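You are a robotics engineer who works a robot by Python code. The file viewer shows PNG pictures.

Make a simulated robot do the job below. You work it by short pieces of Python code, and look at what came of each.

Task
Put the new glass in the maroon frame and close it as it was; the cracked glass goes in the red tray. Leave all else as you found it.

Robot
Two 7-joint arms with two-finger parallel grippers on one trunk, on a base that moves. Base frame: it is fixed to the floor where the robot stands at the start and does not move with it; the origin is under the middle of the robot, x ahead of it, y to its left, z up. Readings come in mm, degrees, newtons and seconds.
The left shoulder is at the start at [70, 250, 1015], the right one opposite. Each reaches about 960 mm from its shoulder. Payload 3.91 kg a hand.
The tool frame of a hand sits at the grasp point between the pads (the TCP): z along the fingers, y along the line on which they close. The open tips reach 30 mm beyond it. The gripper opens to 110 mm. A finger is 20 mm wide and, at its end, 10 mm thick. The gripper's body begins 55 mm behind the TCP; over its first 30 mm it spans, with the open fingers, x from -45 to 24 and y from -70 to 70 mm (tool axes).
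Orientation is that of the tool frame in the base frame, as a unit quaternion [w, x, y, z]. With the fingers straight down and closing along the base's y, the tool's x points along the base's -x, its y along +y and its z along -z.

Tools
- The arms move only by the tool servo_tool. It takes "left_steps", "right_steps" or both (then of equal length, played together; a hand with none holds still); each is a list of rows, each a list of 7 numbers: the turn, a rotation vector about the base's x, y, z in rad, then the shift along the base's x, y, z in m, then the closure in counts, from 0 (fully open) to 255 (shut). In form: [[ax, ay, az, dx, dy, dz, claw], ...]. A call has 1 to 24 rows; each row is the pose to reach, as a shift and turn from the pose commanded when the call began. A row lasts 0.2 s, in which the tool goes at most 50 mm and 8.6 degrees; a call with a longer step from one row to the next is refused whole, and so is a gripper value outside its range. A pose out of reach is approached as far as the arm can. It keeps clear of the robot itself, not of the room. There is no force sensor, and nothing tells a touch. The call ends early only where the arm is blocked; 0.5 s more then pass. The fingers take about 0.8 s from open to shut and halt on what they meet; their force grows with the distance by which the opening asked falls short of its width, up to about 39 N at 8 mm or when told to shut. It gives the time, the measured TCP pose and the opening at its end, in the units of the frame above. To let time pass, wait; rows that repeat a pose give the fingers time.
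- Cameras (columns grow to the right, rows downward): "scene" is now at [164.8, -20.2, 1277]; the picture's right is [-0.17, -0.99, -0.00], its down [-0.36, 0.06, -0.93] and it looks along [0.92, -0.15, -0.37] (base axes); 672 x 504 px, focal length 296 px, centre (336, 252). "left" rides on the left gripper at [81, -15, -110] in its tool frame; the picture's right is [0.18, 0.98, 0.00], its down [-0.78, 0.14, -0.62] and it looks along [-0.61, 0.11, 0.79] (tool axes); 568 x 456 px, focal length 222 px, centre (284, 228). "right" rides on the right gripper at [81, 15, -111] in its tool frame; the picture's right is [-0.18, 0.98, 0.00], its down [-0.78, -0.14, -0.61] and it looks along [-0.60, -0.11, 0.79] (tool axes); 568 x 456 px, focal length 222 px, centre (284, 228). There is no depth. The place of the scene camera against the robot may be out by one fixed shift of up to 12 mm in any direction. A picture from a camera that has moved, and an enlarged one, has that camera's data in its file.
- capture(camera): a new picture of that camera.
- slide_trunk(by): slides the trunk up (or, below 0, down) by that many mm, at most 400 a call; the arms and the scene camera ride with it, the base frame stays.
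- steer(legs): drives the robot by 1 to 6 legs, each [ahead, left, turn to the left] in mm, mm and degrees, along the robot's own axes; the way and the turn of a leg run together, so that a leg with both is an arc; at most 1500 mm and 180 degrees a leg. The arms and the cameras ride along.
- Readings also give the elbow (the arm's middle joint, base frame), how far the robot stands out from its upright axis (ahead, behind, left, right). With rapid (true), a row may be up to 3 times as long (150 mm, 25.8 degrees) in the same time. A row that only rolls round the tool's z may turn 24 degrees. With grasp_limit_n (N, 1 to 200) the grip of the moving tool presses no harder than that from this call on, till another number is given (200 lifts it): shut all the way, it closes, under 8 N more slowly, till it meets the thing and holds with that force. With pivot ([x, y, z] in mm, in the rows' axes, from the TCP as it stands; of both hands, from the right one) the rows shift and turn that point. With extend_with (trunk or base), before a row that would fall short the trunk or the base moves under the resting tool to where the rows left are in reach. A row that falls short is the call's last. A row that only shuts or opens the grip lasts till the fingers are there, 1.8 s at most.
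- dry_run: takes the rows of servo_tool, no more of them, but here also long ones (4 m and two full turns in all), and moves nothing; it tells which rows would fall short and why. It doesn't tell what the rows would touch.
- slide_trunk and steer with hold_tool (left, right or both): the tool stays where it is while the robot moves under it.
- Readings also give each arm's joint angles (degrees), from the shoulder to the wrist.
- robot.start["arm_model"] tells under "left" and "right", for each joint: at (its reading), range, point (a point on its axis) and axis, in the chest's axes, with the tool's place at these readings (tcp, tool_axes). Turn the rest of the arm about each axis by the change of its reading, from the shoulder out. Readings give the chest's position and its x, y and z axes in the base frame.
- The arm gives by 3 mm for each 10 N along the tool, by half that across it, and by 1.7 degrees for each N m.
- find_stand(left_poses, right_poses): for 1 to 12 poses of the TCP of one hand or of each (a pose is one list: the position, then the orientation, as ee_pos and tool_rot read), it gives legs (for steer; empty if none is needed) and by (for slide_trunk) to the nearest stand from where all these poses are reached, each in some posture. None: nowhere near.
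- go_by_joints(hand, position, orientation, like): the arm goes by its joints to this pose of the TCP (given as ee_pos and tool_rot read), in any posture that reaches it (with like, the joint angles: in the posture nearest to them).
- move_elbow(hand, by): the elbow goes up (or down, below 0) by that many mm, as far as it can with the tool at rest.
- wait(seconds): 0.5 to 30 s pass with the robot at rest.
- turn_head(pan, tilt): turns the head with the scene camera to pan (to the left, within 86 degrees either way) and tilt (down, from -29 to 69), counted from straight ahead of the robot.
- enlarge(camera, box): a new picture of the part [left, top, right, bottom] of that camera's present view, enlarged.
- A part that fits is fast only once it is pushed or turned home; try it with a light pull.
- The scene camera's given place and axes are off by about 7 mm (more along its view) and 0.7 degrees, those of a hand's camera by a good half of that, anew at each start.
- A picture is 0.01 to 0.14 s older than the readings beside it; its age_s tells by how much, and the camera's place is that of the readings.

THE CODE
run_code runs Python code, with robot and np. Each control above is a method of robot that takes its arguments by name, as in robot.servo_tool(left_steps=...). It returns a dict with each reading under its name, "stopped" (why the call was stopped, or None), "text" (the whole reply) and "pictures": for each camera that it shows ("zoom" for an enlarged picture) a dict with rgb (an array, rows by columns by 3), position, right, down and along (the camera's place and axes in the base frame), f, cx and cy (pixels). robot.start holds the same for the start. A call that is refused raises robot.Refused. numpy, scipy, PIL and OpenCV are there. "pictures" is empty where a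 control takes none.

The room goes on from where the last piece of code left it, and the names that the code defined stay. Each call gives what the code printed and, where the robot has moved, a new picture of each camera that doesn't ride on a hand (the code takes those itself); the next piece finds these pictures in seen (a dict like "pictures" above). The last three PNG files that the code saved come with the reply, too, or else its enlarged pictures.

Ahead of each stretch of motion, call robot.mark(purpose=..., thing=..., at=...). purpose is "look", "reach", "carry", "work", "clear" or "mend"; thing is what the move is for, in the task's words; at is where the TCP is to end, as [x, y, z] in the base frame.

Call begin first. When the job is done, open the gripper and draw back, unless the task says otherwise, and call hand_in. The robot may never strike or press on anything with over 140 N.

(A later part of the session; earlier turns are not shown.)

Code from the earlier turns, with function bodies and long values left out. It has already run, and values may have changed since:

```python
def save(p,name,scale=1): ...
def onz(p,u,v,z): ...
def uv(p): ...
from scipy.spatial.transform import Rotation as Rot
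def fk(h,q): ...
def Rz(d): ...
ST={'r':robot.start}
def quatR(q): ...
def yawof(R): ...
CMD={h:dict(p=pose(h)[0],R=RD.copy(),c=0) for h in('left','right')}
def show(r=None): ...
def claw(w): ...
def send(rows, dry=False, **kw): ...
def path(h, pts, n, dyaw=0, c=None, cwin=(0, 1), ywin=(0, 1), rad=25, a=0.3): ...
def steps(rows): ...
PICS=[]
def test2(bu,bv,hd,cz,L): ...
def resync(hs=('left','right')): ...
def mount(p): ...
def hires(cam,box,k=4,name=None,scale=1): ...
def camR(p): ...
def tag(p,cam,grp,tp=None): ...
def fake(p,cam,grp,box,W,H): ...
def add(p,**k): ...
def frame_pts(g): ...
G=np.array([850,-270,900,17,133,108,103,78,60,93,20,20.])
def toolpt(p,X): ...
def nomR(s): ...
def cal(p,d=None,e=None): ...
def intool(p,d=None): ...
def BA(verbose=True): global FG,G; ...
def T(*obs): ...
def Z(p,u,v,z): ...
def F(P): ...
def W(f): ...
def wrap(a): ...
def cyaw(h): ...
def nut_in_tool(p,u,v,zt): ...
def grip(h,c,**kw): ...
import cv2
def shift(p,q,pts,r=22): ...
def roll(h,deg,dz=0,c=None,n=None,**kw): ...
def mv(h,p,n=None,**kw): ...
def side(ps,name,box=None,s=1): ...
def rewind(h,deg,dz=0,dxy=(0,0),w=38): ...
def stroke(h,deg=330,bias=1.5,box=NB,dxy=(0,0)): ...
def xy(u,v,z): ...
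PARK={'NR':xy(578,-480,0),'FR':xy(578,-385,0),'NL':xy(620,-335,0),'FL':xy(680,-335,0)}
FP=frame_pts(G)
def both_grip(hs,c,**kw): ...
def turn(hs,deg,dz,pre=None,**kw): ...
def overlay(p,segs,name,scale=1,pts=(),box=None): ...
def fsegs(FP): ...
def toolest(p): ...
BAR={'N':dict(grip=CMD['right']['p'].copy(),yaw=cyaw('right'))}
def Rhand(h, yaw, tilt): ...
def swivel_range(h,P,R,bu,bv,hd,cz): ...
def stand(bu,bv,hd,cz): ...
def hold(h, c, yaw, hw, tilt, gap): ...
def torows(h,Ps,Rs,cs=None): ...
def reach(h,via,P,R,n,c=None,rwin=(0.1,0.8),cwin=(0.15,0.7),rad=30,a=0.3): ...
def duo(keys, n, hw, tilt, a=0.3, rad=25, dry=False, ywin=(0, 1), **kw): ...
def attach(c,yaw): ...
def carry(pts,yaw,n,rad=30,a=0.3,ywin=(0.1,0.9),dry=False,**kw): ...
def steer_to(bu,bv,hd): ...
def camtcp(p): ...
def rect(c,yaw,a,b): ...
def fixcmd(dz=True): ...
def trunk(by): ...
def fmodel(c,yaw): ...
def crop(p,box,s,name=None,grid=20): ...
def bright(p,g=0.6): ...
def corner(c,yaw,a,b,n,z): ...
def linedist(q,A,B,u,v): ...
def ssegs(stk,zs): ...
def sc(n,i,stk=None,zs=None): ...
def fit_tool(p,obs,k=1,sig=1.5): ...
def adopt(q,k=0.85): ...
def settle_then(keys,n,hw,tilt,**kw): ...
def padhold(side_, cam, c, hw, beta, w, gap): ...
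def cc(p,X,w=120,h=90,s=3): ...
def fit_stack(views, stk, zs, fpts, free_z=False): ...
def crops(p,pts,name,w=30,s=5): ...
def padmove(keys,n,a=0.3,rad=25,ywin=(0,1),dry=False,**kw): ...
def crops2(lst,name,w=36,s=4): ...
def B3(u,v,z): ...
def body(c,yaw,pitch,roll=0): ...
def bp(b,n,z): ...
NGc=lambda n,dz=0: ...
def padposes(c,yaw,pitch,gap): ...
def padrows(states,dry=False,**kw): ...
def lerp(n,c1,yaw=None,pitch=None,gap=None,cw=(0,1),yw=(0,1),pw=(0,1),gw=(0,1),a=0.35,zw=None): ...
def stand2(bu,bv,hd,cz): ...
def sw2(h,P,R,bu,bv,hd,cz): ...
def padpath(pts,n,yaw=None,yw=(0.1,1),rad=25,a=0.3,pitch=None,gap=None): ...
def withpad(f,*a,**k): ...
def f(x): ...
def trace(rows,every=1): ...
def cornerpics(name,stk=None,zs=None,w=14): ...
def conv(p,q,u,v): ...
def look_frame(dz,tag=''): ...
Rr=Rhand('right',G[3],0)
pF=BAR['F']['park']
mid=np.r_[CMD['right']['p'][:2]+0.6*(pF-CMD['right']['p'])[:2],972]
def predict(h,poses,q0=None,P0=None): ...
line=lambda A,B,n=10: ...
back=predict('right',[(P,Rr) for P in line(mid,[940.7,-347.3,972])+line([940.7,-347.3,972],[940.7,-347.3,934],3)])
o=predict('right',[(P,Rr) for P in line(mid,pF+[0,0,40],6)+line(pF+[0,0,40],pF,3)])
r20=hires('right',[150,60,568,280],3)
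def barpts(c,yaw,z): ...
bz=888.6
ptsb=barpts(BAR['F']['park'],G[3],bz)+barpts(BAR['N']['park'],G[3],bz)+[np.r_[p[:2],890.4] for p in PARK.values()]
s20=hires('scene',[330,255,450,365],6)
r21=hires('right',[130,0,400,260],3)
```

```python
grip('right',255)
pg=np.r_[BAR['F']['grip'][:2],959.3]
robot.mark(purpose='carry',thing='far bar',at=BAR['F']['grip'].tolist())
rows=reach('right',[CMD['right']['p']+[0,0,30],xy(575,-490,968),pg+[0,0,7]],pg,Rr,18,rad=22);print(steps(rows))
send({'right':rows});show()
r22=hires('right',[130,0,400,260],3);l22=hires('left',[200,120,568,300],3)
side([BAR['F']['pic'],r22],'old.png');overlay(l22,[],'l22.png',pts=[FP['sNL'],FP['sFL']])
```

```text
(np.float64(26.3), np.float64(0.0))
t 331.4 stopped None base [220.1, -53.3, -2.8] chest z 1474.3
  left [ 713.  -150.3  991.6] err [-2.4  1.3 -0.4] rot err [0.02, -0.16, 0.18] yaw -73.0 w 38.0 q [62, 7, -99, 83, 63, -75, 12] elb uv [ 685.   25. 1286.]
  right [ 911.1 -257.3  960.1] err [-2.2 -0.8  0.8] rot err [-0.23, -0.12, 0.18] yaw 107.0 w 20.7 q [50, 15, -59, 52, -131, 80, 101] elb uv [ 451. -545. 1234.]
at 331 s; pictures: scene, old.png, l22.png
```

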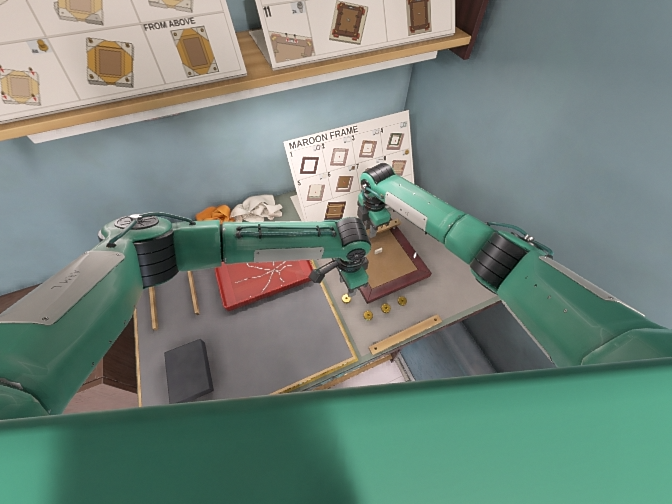

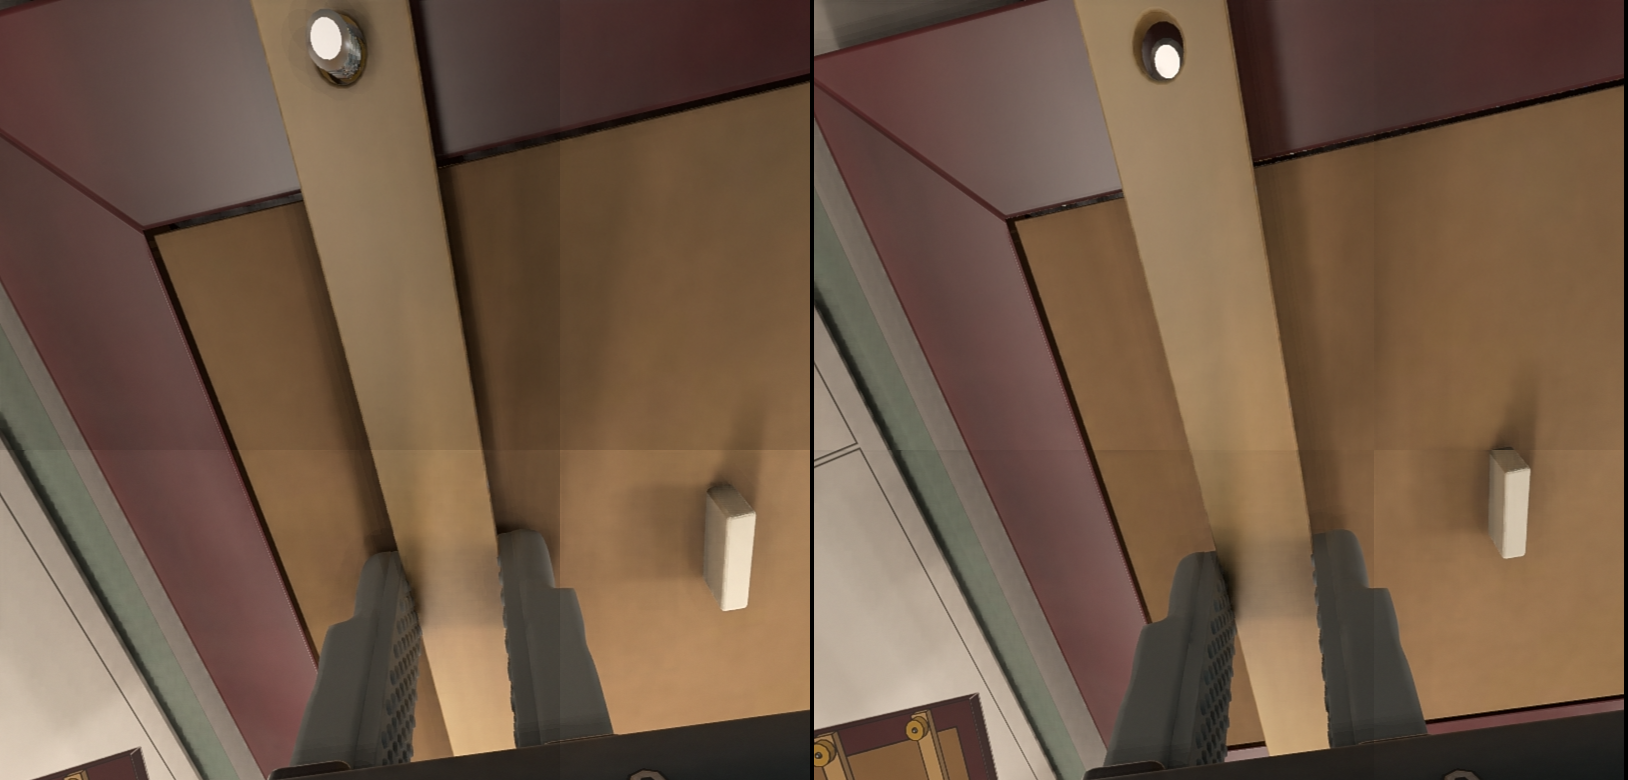

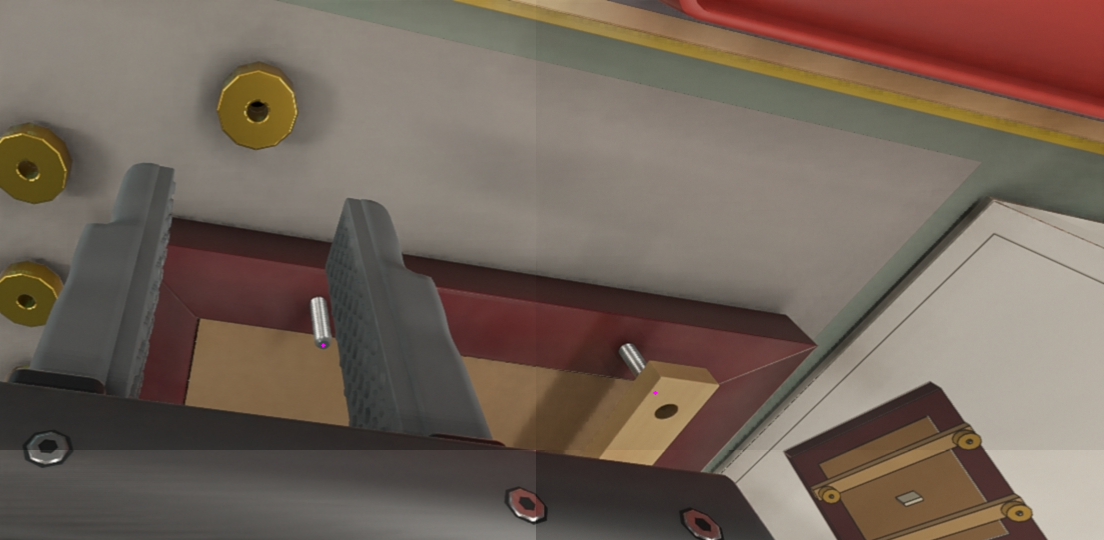

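```python
zb=959.3-24.1
crops2([(r22,FP['sFR']),(r22,FP['iFR'])],'c1.png',w=45,s=5)
crops2([(l22,FP[k]) for k in('sNL','iNL','oFL')]+[(l22,FP['sFL']-[0,0,23.68]),(l22,FP['sNL']-[0,0,23.68]),(l22,np.r_[FP['sFL'][:2],zb])],'c2.png',w=20,s=6)
```

```text
[351.2  55.8] [191.3 216.1] 
[323.3 345.4] [198.6 319.8] [817.  348.1] [626.6 350.4] [317.9 304. ] [669.5 413.6]
at 331 s; pictures: c1.png, c2.png
```

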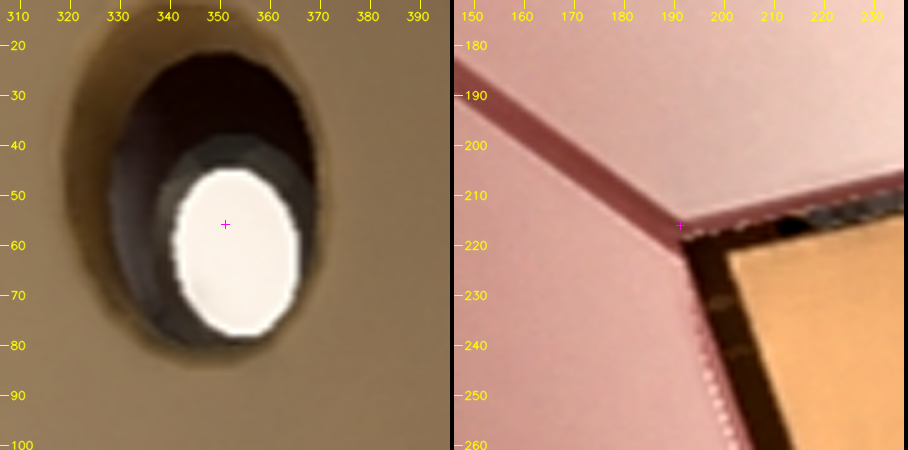

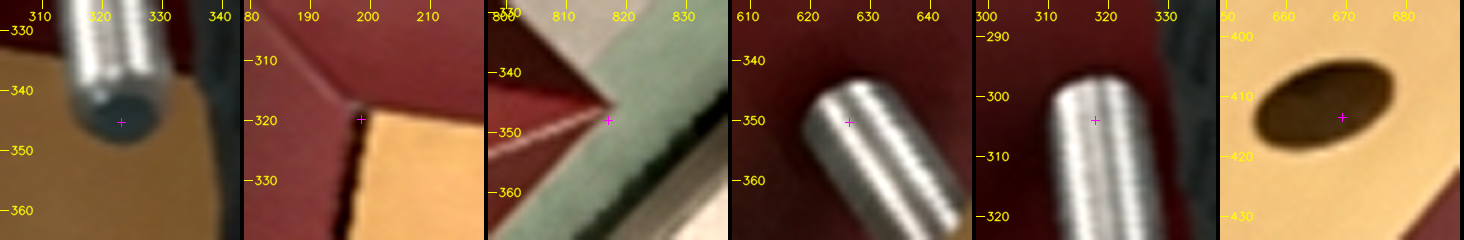

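```python
Fx=lambda X,n:(Rz(-G[3])@(np.array(X)-FP['s'+n]))[:2].round(2).tolist()
qr=fit_tool(r22,[(FP['sFR'],353.3,61.5),(FP['iFR'],192,219)],sig=0.7)
print('right hole top',Fx(onz(qr,345.7,45.7,zb),'FR'),'bottom',Fx(onz(qr,348.8,51,zb-8),'FR'),'stud',Fx(onz(qr,353.3,61.5,FP['sFR'][2]),'FR'))
ql=fit_tool(l22,[(FP['sNL'],322.8,344.7),(FP['iNL'],197.5,317.5),(FP['oFL'],817.5,346),(FP['sFL']-[0,0,23.68],626.5,349.3),(FP['sNL']-[0,0,23.68],318,302.3)])
for dz in(-1,0,1): print('left hole',dz,Fx(onz(ql,666.3,411.4,zb+dz),'FL'))
t=intool(r22);print('hole in tool',onz(t,345.7,45.7,24.1))
# bar's edges in the tool frame -> its yaw against the hand
E_=[onz(t,u,v,24.1) for u,v in((413,0),(496,520),(261,0),(397,540))];print(np.round(E_,2).tolist())
```

```text
right true-cmd [-0.33, -0.8, 0.19] [-0.08, 0.03, 0.35] max res px 0.3
right hole top [-0.4, -0.76] bottom [0.12, -1.03] stud [-0.03, 0.03]
left true-cmd [-0.42, -0.28, -0.22] [-0.02, -0.16, 0.07] max res px 0.9
left hole -1 [-0.28, -0.77]
left hole 0 [-1.33, 0.08]
left hole 1 [-2.39, 0.93]
hole in tool [94.8  0.4 24.1]
[[97.72, 11.35, 24.1], [16.42, 11.45, 24.1], [101.59, -10.22, 24.1], [15.65, -10.95, 24.1]]
at 331 s; pictures: none, as the robot has not moved
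```

```python
adopt(qr,0.0)
d=Rz(G[3])@[0.3,0.8,0];p1=CMD['right']['p']+d
send({'right':path('right',[p1-[0,0,0.7],p1-[0,0,10.5]],7,rad=0.5)});show()
r23=hires('right',[130,0,400,260],3);l23=hires('left',[330,190,520,300],3)
side([r22,r23],'old.png');save(l23,'l23.png',2)
```

```text
t 333.0 stopped None base [220.1, -53.3, -2.8] chest z 1474.4
  left [ 713.1 -150.3  991.6] err [-2.3  1.3 -0.4] rot err [0.02, -0.16, 0.18] yaw -73.0 w 38.0 q [62, 7, -99, 83, 63, -75, 12] elb uv [ 685.   25. 1286.]
  right [ 911.8 -255.   949.9] err [-1.5  0.7  1.1] rot err [-0.16, -0.02, 0.18] yaw 107.0 w 20.7 q [50, 14, -59, 50, -131, 78, 100] elb uv [ 455. -542. 1230.]
at 333 s; pictures: scene, old.png, l23.png
```

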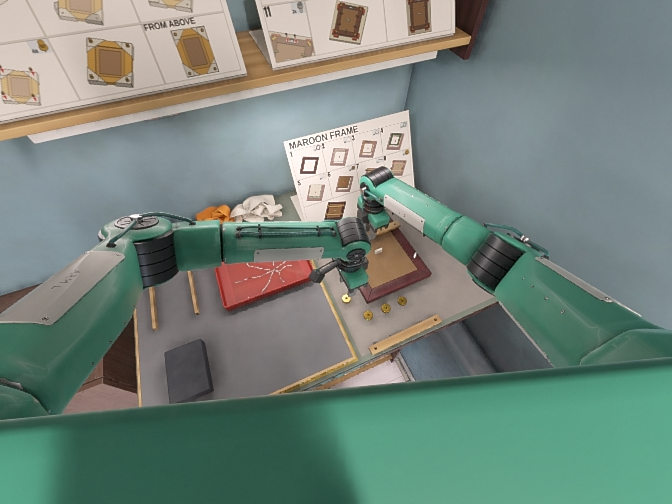

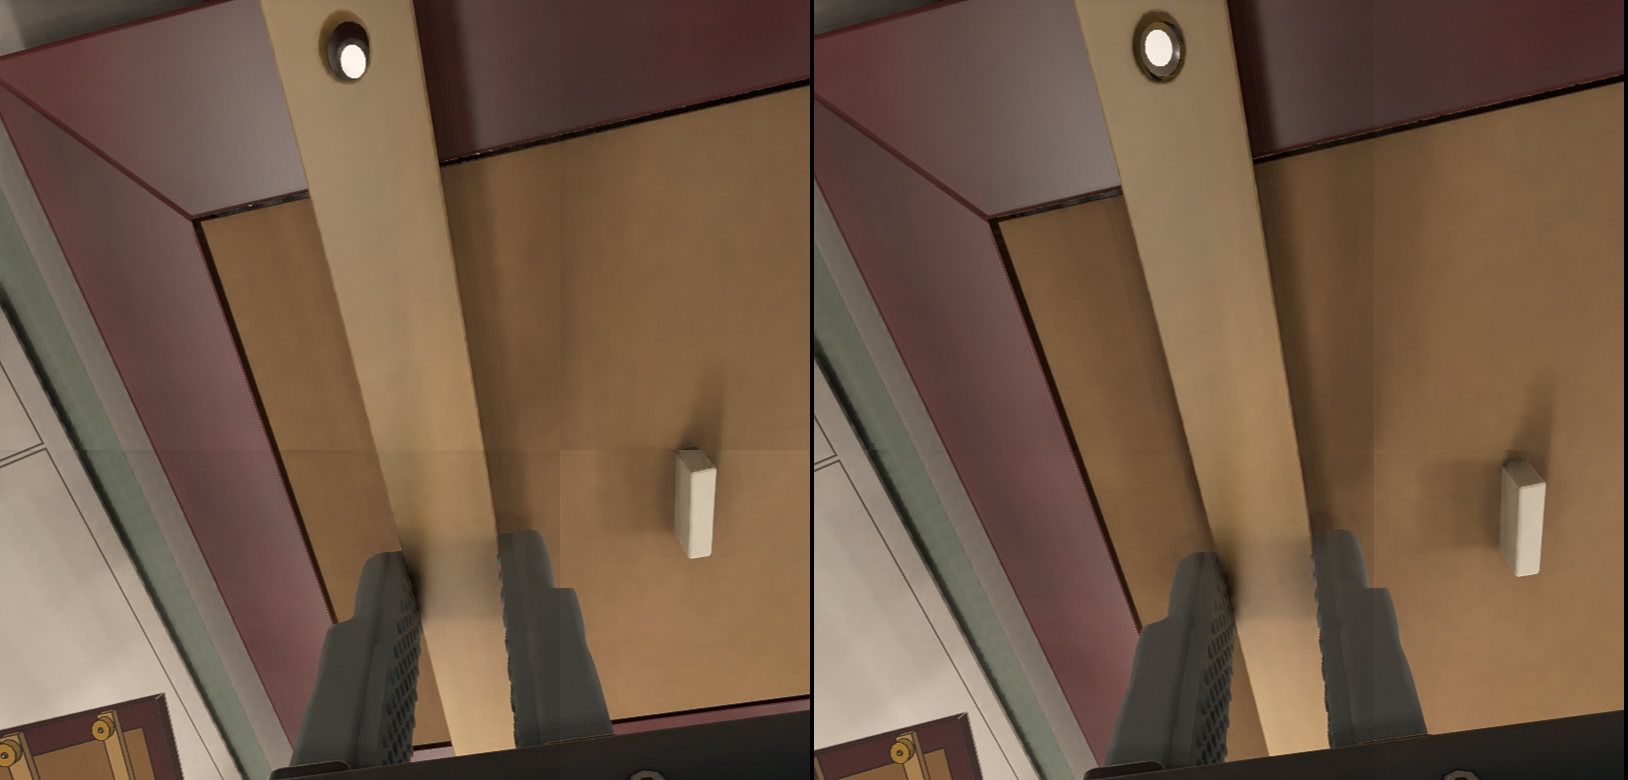

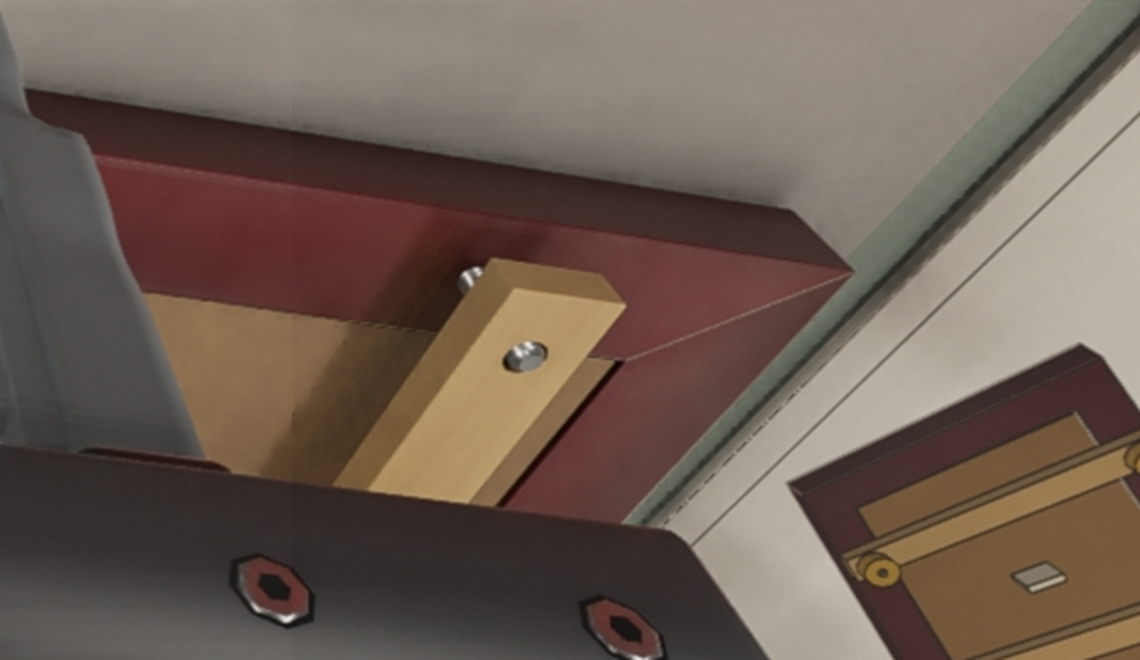

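```python
send({'right':path('right',[np.r_[CMD['right']['p'][:2],933.5]],5)})
pN=BAR['N']['park']
o=predict('right',[(P,Rr) for P in line(CMD['right']['p']+[0,0,28],pN+[0,0,40],8)+line(pN+[0,0,40],pN,3)]);print('elbow v min',min(x[0][1] for x in o),o[-1])
assert min(x[0][1] for x in o)>-675
robot.mark(purpose='clear',thing='far bar',at=(CMD['right']['p']+[0,0,28]).tolist())
grip('right',claw(34));r24=hires('right',[130,0,400,260],3);l24=hires('left',[330,190,520,300],3)
robot.mark(purpose='reach',thing='near bar',at=pN.tolist())
rows=reach('right',[CMD['right']['p']+[0,0,30],xy(590,-480,962),pN+[0,0,42]],pN,Rr,18,rad=22);print(steps(rows))
send({'right':rows});show()
r25=hires('right',[130,0,400,260],3)
side([BAR['F']['pic'],r24],'old.png');side([BAR['N']['pic3'],r25],'old2.png');save(l24,'l23.png',1.5)
```

```text
elbow v min -667.0 (array([ 206., -656., 1196.]), array([  19.,   44.,  -63.,  108., -143.,   78.,  127.]))
(np.float64(30.7), np.float64(0.0))
t 338.9 stopped None base [220.1, -53.3, -2.8] chest z 1474.6
  left [ 713.  -150.6  991.6] err [-2.4  1.  -0.4] rot err [0.02, -0.16, 0.18] yaw -73.0 w 38.0 q [62, 7, -99, 82, 63, -75, 11] elb uv [ 685.   25. 1286.]
  right [ 588.5 -294.5  913.4] err [-2.2  0.1  0.7] rot err [-0.02, 0.16, 0.27] yaw 107.1 w 33.7 q [19, 44, -62, 109, -143, 79, 128] elb uv [ 201. -655. 1194.]
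at 339 s; pictures: scene, old.png, old2.png, l23.png
```

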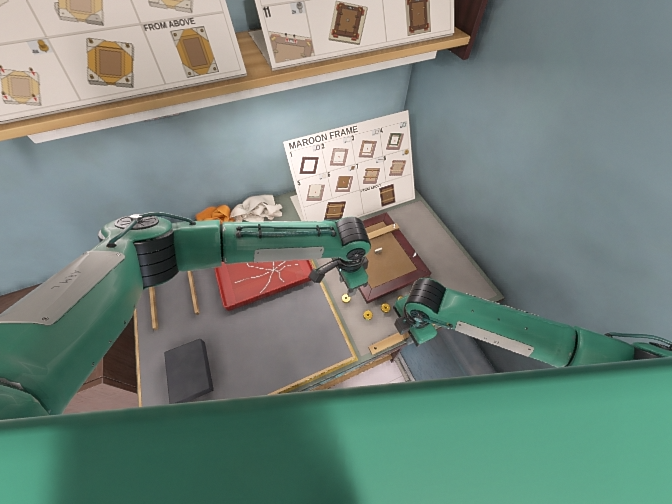

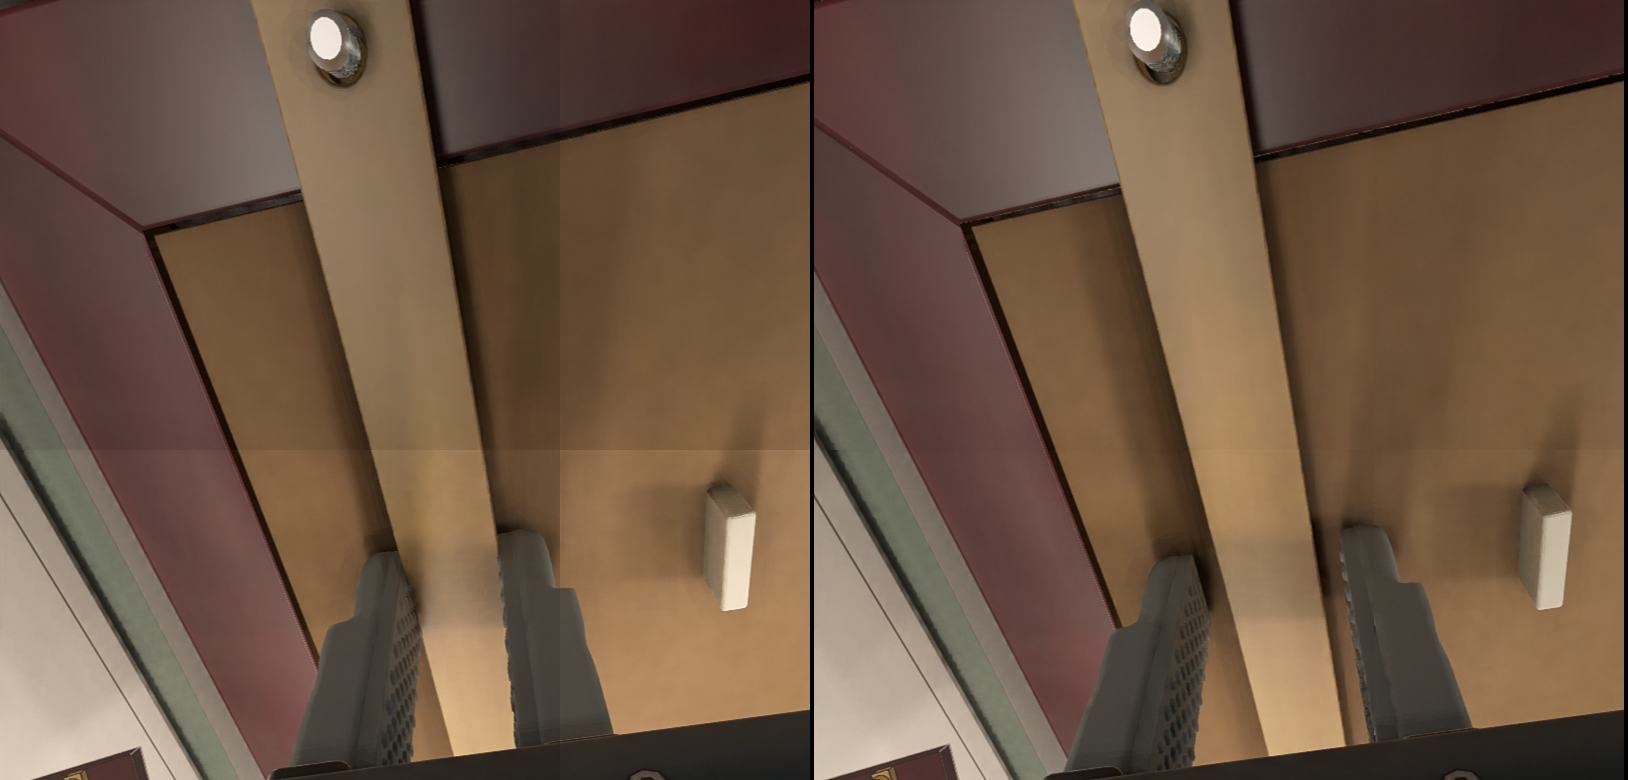

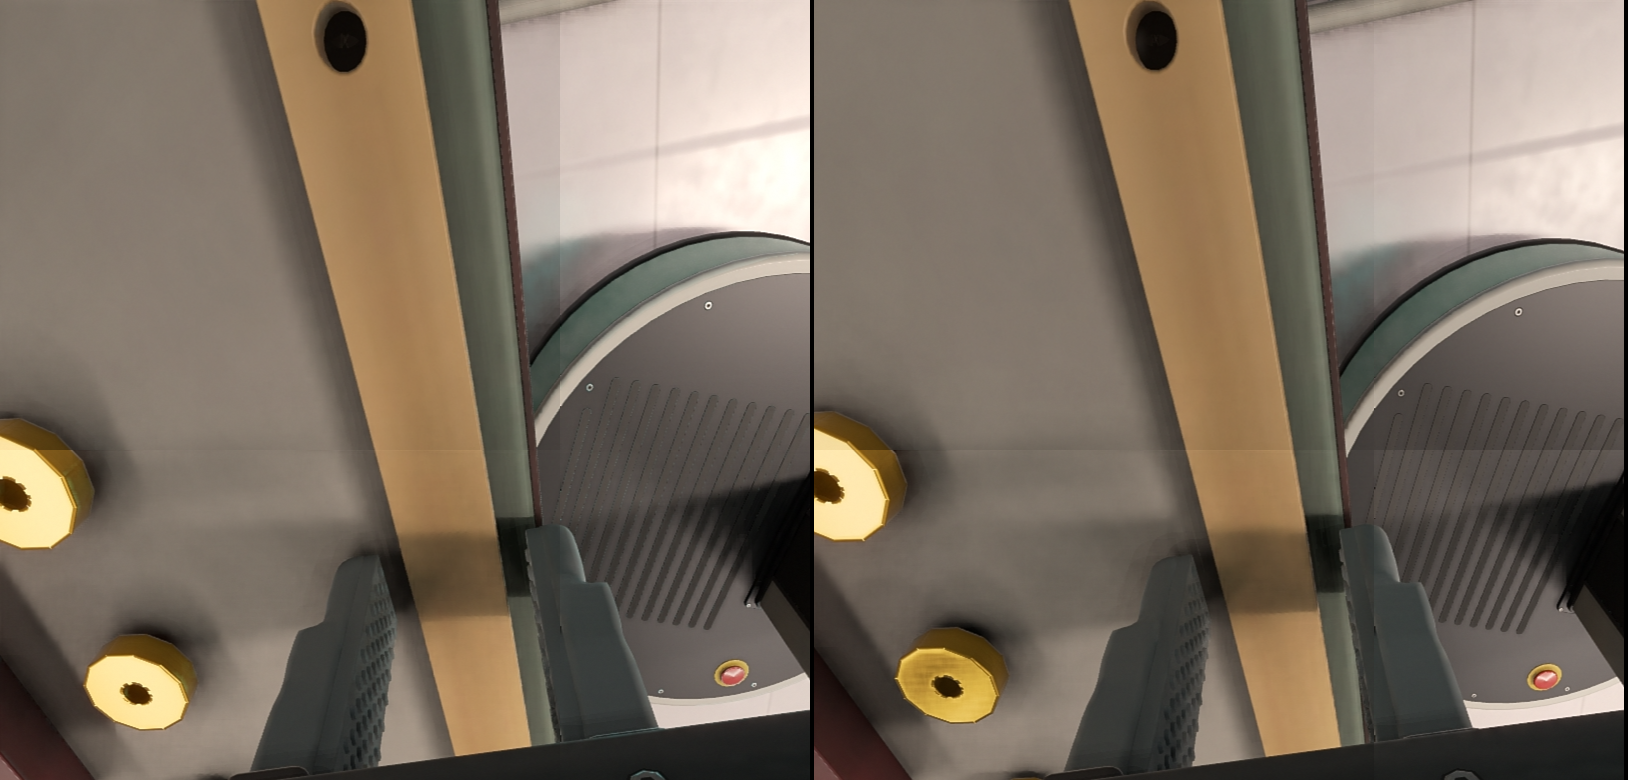

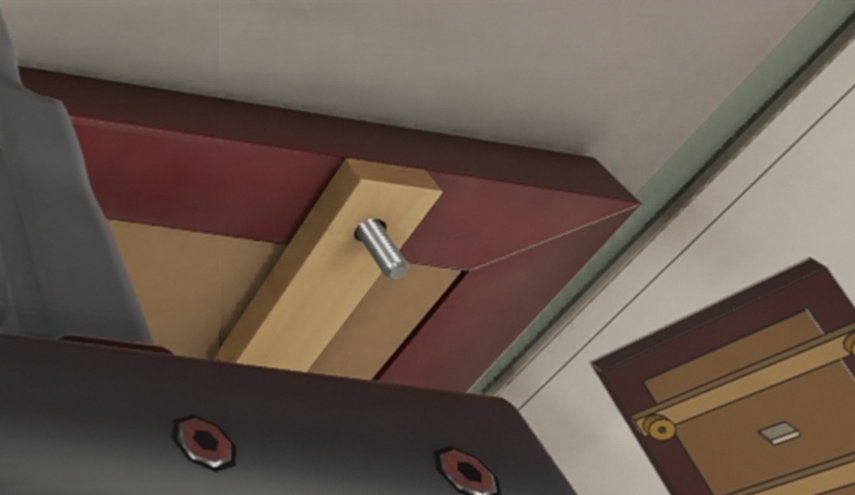

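```python
grip('right',255)
t=intool(r25);ho=onz(t,341,35,24.1);print(ho)
pg=np.r_[W([-61.93,0,0])[:2],959.3]+Rz(G[3])@[0.3,0.8+ho[0]-94.8,0]
robot.mark(purpose='carry',thing='near bar',at=np.r_[pg[:2],933.6].tolist())
rows=reach('right',[CMD['right']['p']+[0,0,30],xy(565,-490,968),pg+[0,0,7]],pg,Rr,15,rad=22);print(steps(rows))
send({'right':rows});show()
r26=hires('right',[130,0,400,260],3);l26=hires('left',[200,120,568,300],3)
side([r22,r26],'old.png');save(l26,'l22.png')
crops2([(r26,FP['sNR']),(l26,np.r_[FP['sNL'][:2],zb]),(l26,FP['sNL']-[0,0,23.68])],'c1.png',w=45,s=5)
```

```text
[96.   0.1 24.1]
(np.float64(23.3), np.float64(0.0))
t 343.6 stopped None base [220.1, -53.3, -2.8] chest z 1473.9
  left [ 713.  -150.6  991.6] err [-2.4  1.  -0.4] rot err [0.02, -0.16, 0.18] yaw -73.0 w 38.0 q [62, 7, -99, 83, 63, -75, 11] elb uv [ 685.   25. 1286.]
  right [ 793.  -290.3  959.8] err [-1.4  0.   0.5] rot err [-0.02, -0.41, 0.18] yaw 107.0 w 21.0 q [38, 31, -58, 83, -133, 84, 112] elb uv [ 345. -622. 1204.]
[350.7  35.1] [326.1 365.4] [318.  303.8]
at 344 s; pictures: scene, old.png, l22.png, c1.png
```

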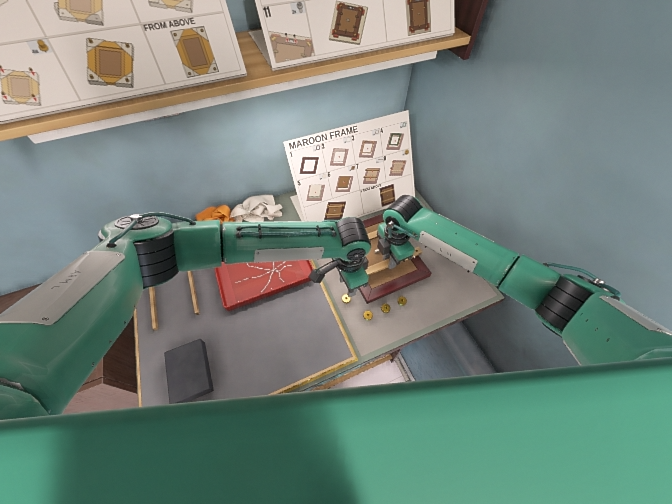

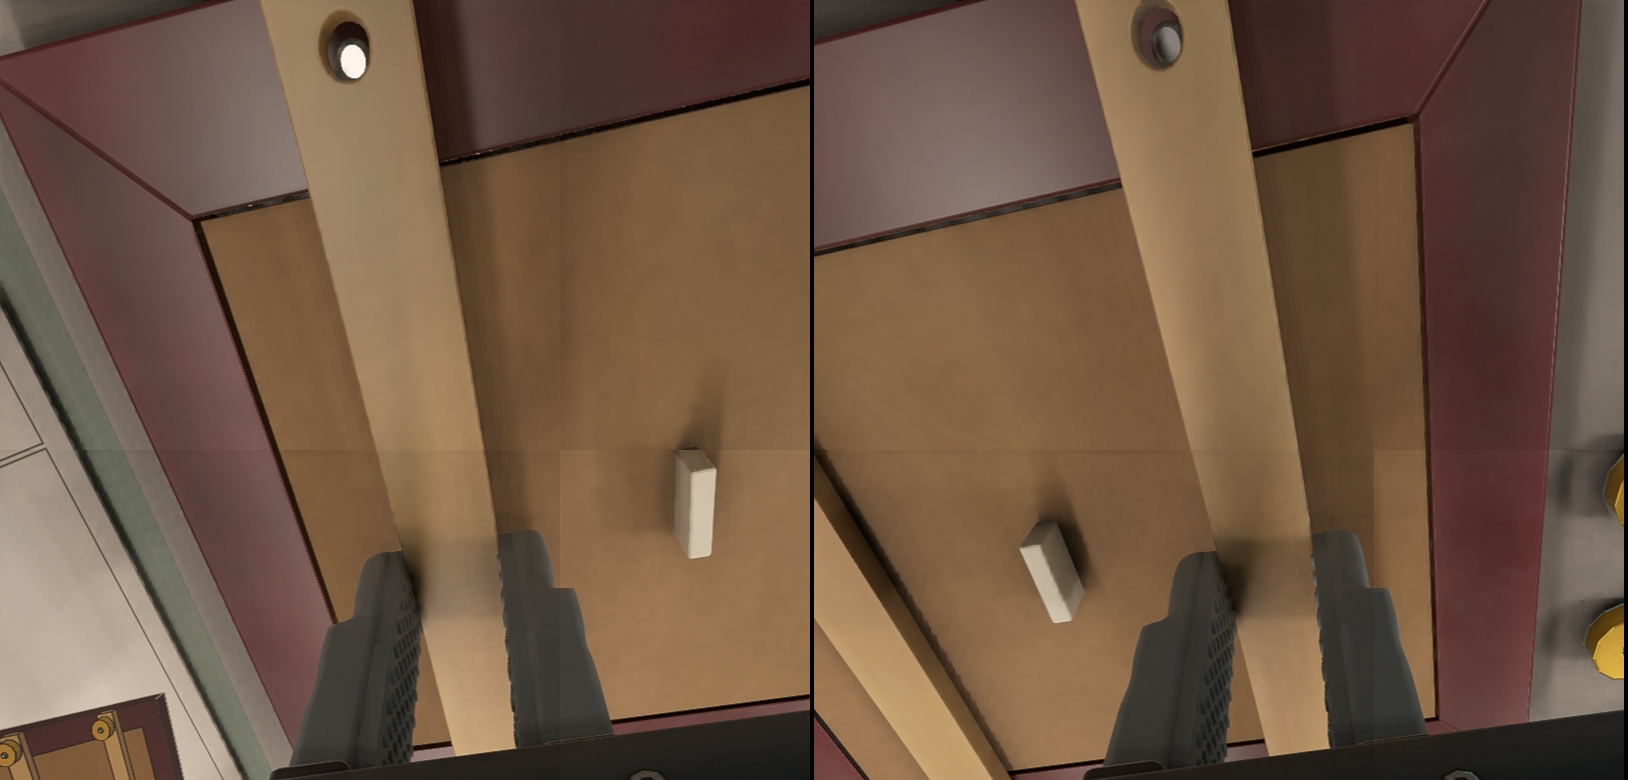

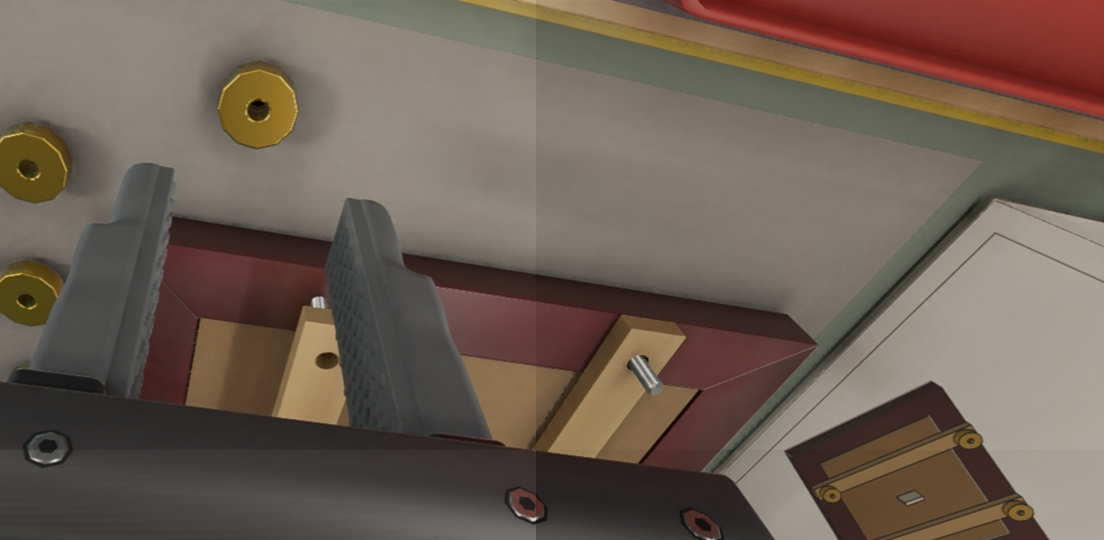

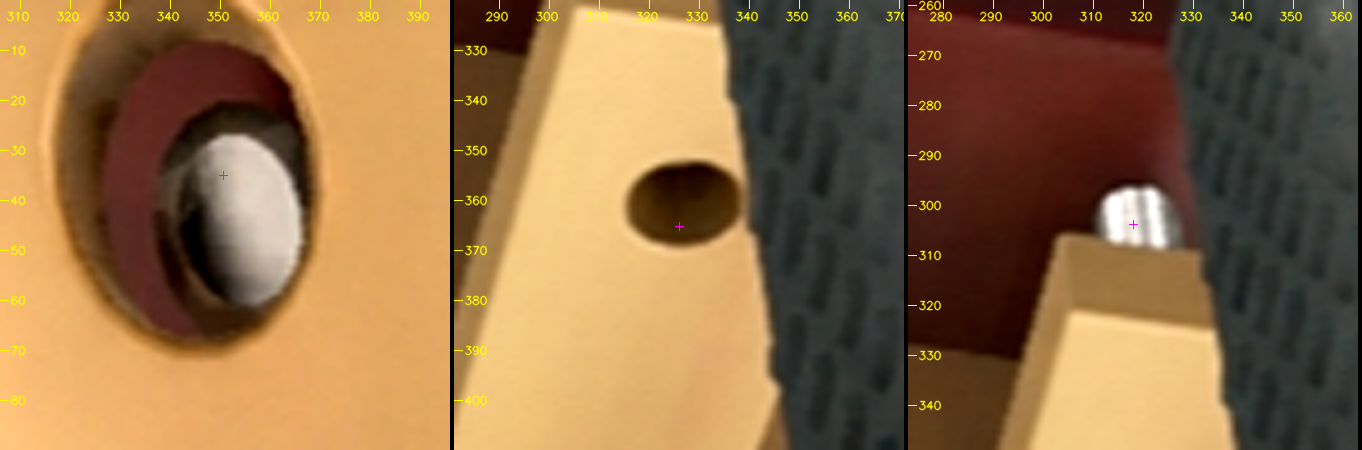

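```python
d=Rz(G[3])@[-0.4,0.3,0];p1=CMD['right']['p']+d
send({'right':path('right',[p1-[0,0,0.7],p1-[0,0,10.5]],6,rad=0.5)})
r27=hires('right',[130,0,400,260],3);l27=hires('left',[260,190,450,300],3)
side([r26,r27],'old.png');save(l27,'l23.png',2)
```

```text
at 345 s; pictures: scene, old.png, l23.png
```

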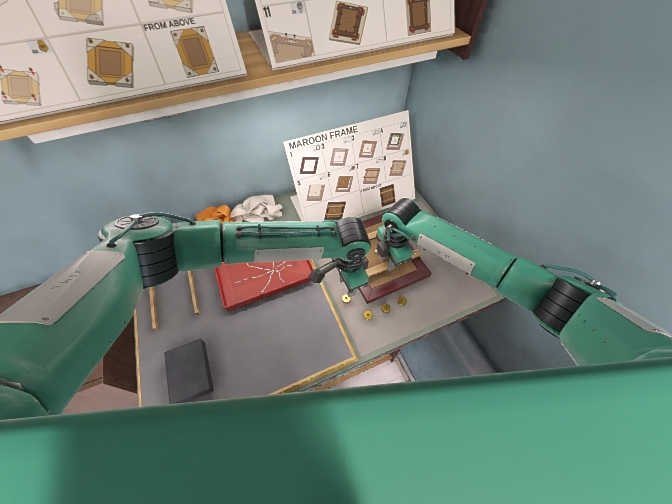

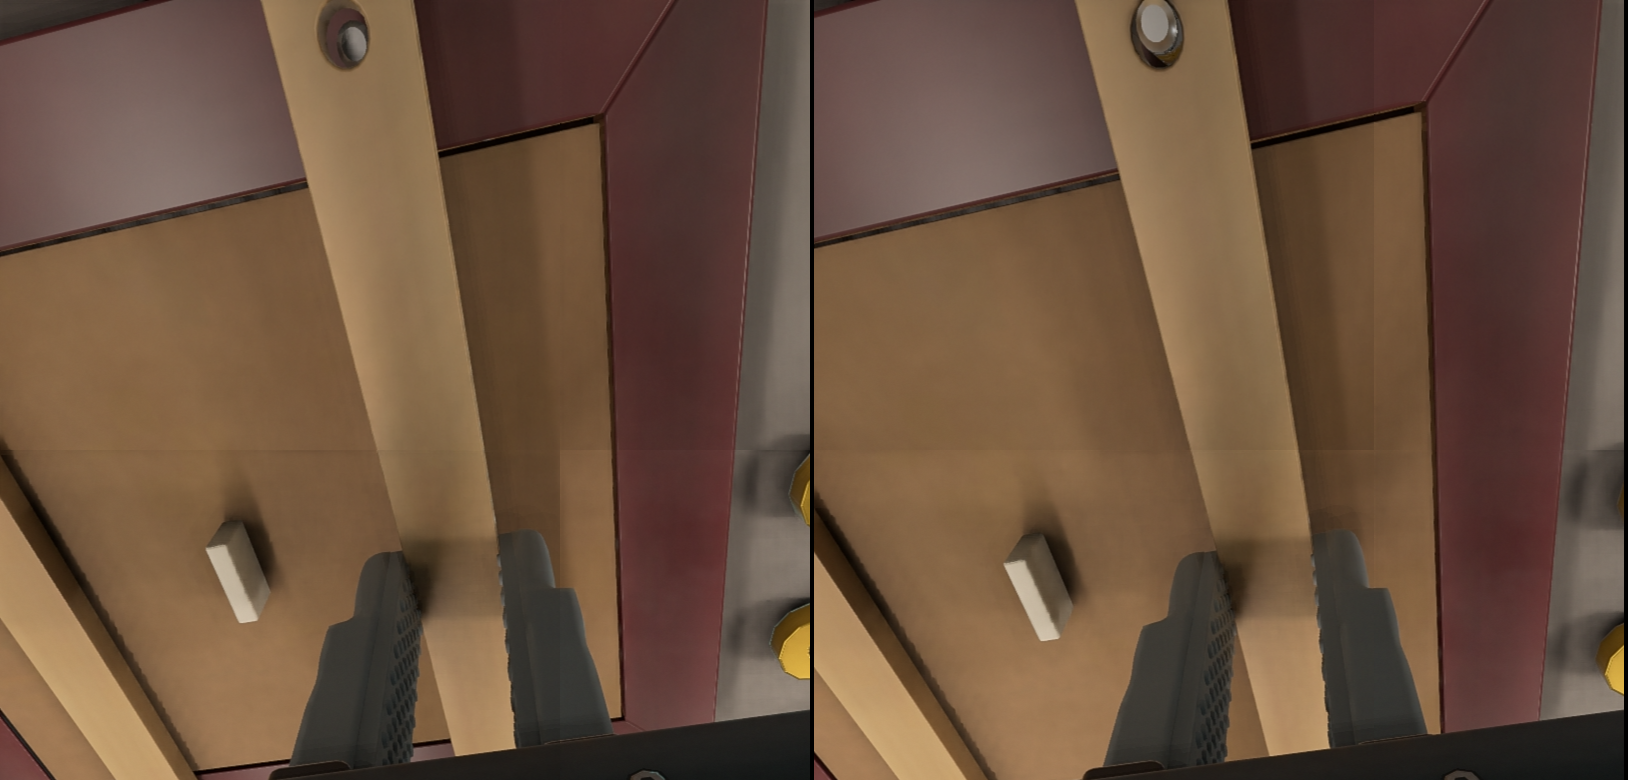

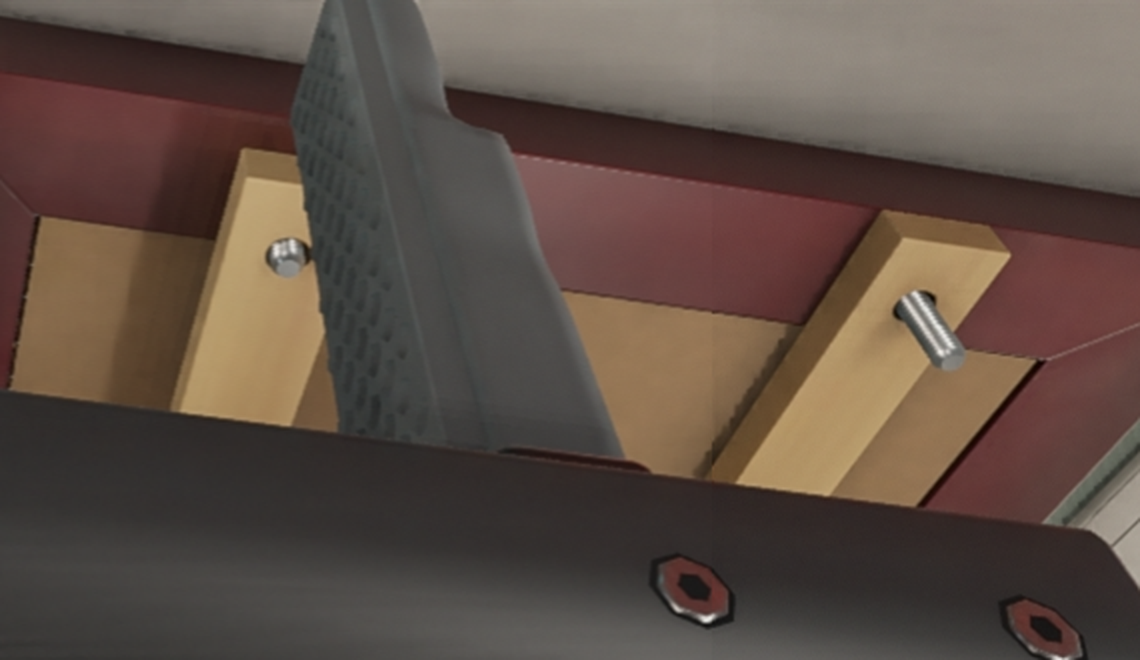

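```python
send({'right':path('right',[np.r_[CMD['right']['p'][:2],933.5]],5)})
robot.mark(purpose='clear',thing='near bar',at=(CMD['right']['p']+[0,0,28]).tolist())
grip('right',claw(38));show()
for p in PICS[:400]:
    if p['cam']!='scene' and 'cp' in p:
        f=F(p['cp']);near=min((np.linalg.norm(p['cp'][:2]-FP['s'+n][:2]),n) for n in('NL','NR','FL','FR'))
        if near[0]<6 and p['cp'][2]>938 and p['id']<200: print(p['id'],p['cam'],near[1],round(near[0],1),'z %.1f'%p['cp'][2],'yaw %.0f'%yawof(p['cR']),'w',p['w'],p['rgb'].shape[:2],round(p['f']))
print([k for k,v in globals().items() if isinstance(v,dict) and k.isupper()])
```

```text
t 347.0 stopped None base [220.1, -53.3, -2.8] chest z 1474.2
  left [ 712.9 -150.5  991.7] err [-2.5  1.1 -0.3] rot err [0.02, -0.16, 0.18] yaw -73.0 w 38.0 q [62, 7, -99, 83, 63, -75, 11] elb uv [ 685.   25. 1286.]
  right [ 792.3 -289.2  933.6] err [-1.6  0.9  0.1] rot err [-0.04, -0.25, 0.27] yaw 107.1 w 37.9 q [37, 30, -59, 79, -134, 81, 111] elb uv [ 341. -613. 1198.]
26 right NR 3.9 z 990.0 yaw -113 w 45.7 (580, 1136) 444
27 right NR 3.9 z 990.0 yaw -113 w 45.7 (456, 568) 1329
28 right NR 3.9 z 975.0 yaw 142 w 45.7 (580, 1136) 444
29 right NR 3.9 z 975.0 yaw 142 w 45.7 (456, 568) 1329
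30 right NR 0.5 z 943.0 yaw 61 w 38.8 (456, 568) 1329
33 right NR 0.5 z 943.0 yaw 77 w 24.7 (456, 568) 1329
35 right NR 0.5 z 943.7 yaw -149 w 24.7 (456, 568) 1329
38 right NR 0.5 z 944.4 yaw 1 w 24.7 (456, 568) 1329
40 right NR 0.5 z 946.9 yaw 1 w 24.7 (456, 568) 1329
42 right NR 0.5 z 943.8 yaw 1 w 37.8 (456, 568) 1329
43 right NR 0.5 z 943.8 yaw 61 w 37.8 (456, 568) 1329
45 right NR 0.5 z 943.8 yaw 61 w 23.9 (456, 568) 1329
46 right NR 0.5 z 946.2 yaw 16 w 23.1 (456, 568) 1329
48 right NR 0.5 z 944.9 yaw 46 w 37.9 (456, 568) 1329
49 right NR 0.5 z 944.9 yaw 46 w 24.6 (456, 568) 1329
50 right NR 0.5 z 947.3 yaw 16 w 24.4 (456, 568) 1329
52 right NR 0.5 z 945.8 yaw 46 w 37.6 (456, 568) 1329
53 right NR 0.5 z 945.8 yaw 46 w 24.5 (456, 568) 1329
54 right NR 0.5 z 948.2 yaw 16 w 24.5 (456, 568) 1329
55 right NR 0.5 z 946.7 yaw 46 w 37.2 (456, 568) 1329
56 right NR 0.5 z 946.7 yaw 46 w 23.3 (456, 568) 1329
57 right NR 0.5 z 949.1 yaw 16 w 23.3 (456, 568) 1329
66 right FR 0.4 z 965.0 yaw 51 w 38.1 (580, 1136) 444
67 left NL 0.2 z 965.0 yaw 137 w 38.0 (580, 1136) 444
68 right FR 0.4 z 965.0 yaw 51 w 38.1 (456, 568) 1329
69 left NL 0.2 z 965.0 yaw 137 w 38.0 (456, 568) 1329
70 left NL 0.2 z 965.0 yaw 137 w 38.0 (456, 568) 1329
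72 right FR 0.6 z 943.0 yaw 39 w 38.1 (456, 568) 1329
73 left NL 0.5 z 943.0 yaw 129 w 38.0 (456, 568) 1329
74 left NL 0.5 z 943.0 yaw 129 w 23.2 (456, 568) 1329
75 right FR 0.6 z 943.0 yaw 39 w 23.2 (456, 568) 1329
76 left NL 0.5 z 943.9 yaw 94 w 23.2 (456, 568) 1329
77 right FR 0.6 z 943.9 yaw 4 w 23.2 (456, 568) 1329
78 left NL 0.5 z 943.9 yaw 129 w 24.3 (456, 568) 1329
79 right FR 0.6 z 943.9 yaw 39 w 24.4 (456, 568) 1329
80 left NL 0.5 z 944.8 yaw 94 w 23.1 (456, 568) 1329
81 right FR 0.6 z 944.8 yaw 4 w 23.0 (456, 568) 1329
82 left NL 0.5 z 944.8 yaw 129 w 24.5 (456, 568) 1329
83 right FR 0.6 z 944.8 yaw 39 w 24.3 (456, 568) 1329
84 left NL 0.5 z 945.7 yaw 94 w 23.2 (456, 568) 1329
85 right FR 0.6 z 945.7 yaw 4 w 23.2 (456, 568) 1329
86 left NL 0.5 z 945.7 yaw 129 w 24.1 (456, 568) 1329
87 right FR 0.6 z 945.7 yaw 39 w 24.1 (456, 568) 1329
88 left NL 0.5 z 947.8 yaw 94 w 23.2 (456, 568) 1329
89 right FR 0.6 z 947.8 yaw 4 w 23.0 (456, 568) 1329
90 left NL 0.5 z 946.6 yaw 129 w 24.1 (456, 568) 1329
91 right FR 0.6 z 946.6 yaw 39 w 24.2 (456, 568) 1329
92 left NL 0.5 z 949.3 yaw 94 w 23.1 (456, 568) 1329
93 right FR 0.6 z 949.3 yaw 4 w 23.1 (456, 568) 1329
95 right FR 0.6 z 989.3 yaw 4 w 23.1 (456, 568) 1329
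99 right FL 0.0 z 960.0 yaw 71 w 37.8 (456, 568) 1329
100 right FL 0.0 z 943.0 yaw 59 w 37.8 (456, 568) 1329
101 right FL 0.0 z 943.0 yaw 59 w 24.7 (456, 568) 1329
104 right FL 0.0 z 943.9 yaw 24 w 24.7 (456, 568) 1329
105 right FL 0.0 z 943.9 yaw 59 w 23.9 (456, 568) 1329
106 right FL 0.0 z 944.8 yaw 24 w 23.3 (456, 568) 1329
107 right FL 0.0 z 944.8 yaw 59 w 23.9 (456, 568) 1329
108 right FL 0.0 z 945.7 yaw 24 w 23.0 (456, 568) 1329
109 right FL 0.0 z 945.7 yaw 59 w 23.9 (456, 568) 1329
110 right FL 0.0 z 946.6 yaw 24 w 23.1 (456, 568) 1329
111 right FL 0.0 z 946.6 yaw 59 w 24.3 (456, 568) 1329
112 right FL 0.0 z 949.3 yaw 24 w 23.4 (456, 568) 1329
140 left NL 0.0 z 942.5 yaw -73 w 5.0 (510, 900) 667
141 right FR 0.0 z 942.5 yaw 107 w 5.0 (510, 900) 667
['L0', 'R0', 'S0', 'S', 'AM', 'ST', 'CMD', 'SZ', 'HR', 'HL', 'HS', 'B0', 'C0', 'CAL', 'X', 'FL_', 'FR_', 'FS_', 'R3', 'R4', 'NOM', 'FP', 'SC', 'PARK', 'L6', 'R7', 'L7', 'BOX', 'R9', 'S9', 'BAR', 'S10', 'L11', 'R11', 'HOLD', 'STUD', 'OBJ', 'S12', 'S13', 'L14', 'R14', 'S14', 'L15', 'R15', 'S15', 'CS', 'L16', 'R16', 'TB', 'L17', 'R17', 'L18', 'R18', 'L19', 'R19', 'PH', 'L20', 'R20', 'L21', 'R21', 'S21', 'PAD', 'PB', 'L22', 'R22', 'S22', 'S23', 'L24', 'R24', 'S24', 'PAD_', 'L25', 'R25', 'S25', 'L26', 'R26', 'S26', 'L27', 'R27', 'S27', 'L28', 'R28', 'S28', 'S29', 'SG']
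at 347 s; pictures: scene
```

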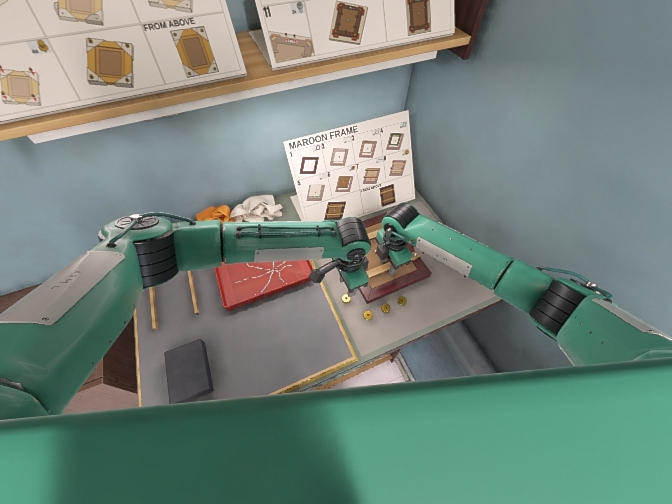

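```python
def sheet(ids,name,cols=4,box=[120,40,460,400],s=1.1):
    ims=[]
    for i in ids:
        p=PICS[i] if isinstance(i,int) else i
        im=np.ascontiguousarray(bright(p,0.8)['rgb'][box[1]:box[3],box[0]:box[2]]);cv2.putText(im,'%d z%.1f y%.0f'%(p['id'],p['cp'][2],yawof(p['cR'])),(5,18),0,0.55,(0,255,255),1,cv2.LINE_AA);ims.append(im)
    while len(ims)%cols: ims.append(np.zeros_like(ims[0]))
    save({'rgb':np.vstack([np.hstack(ims[i:i+cols]) for i in range(0,len(ims),cols)])},name,s)
sheet([100,101,104,105,107,109,111,112],'a.png');sheet([73,74,78,82,86,88,90,92],'b.png');sheet([30,33,40,42,50,54,56,57],'c.png')
```

```text
at 347 s; pictures: a.png, b.png, c.png
```

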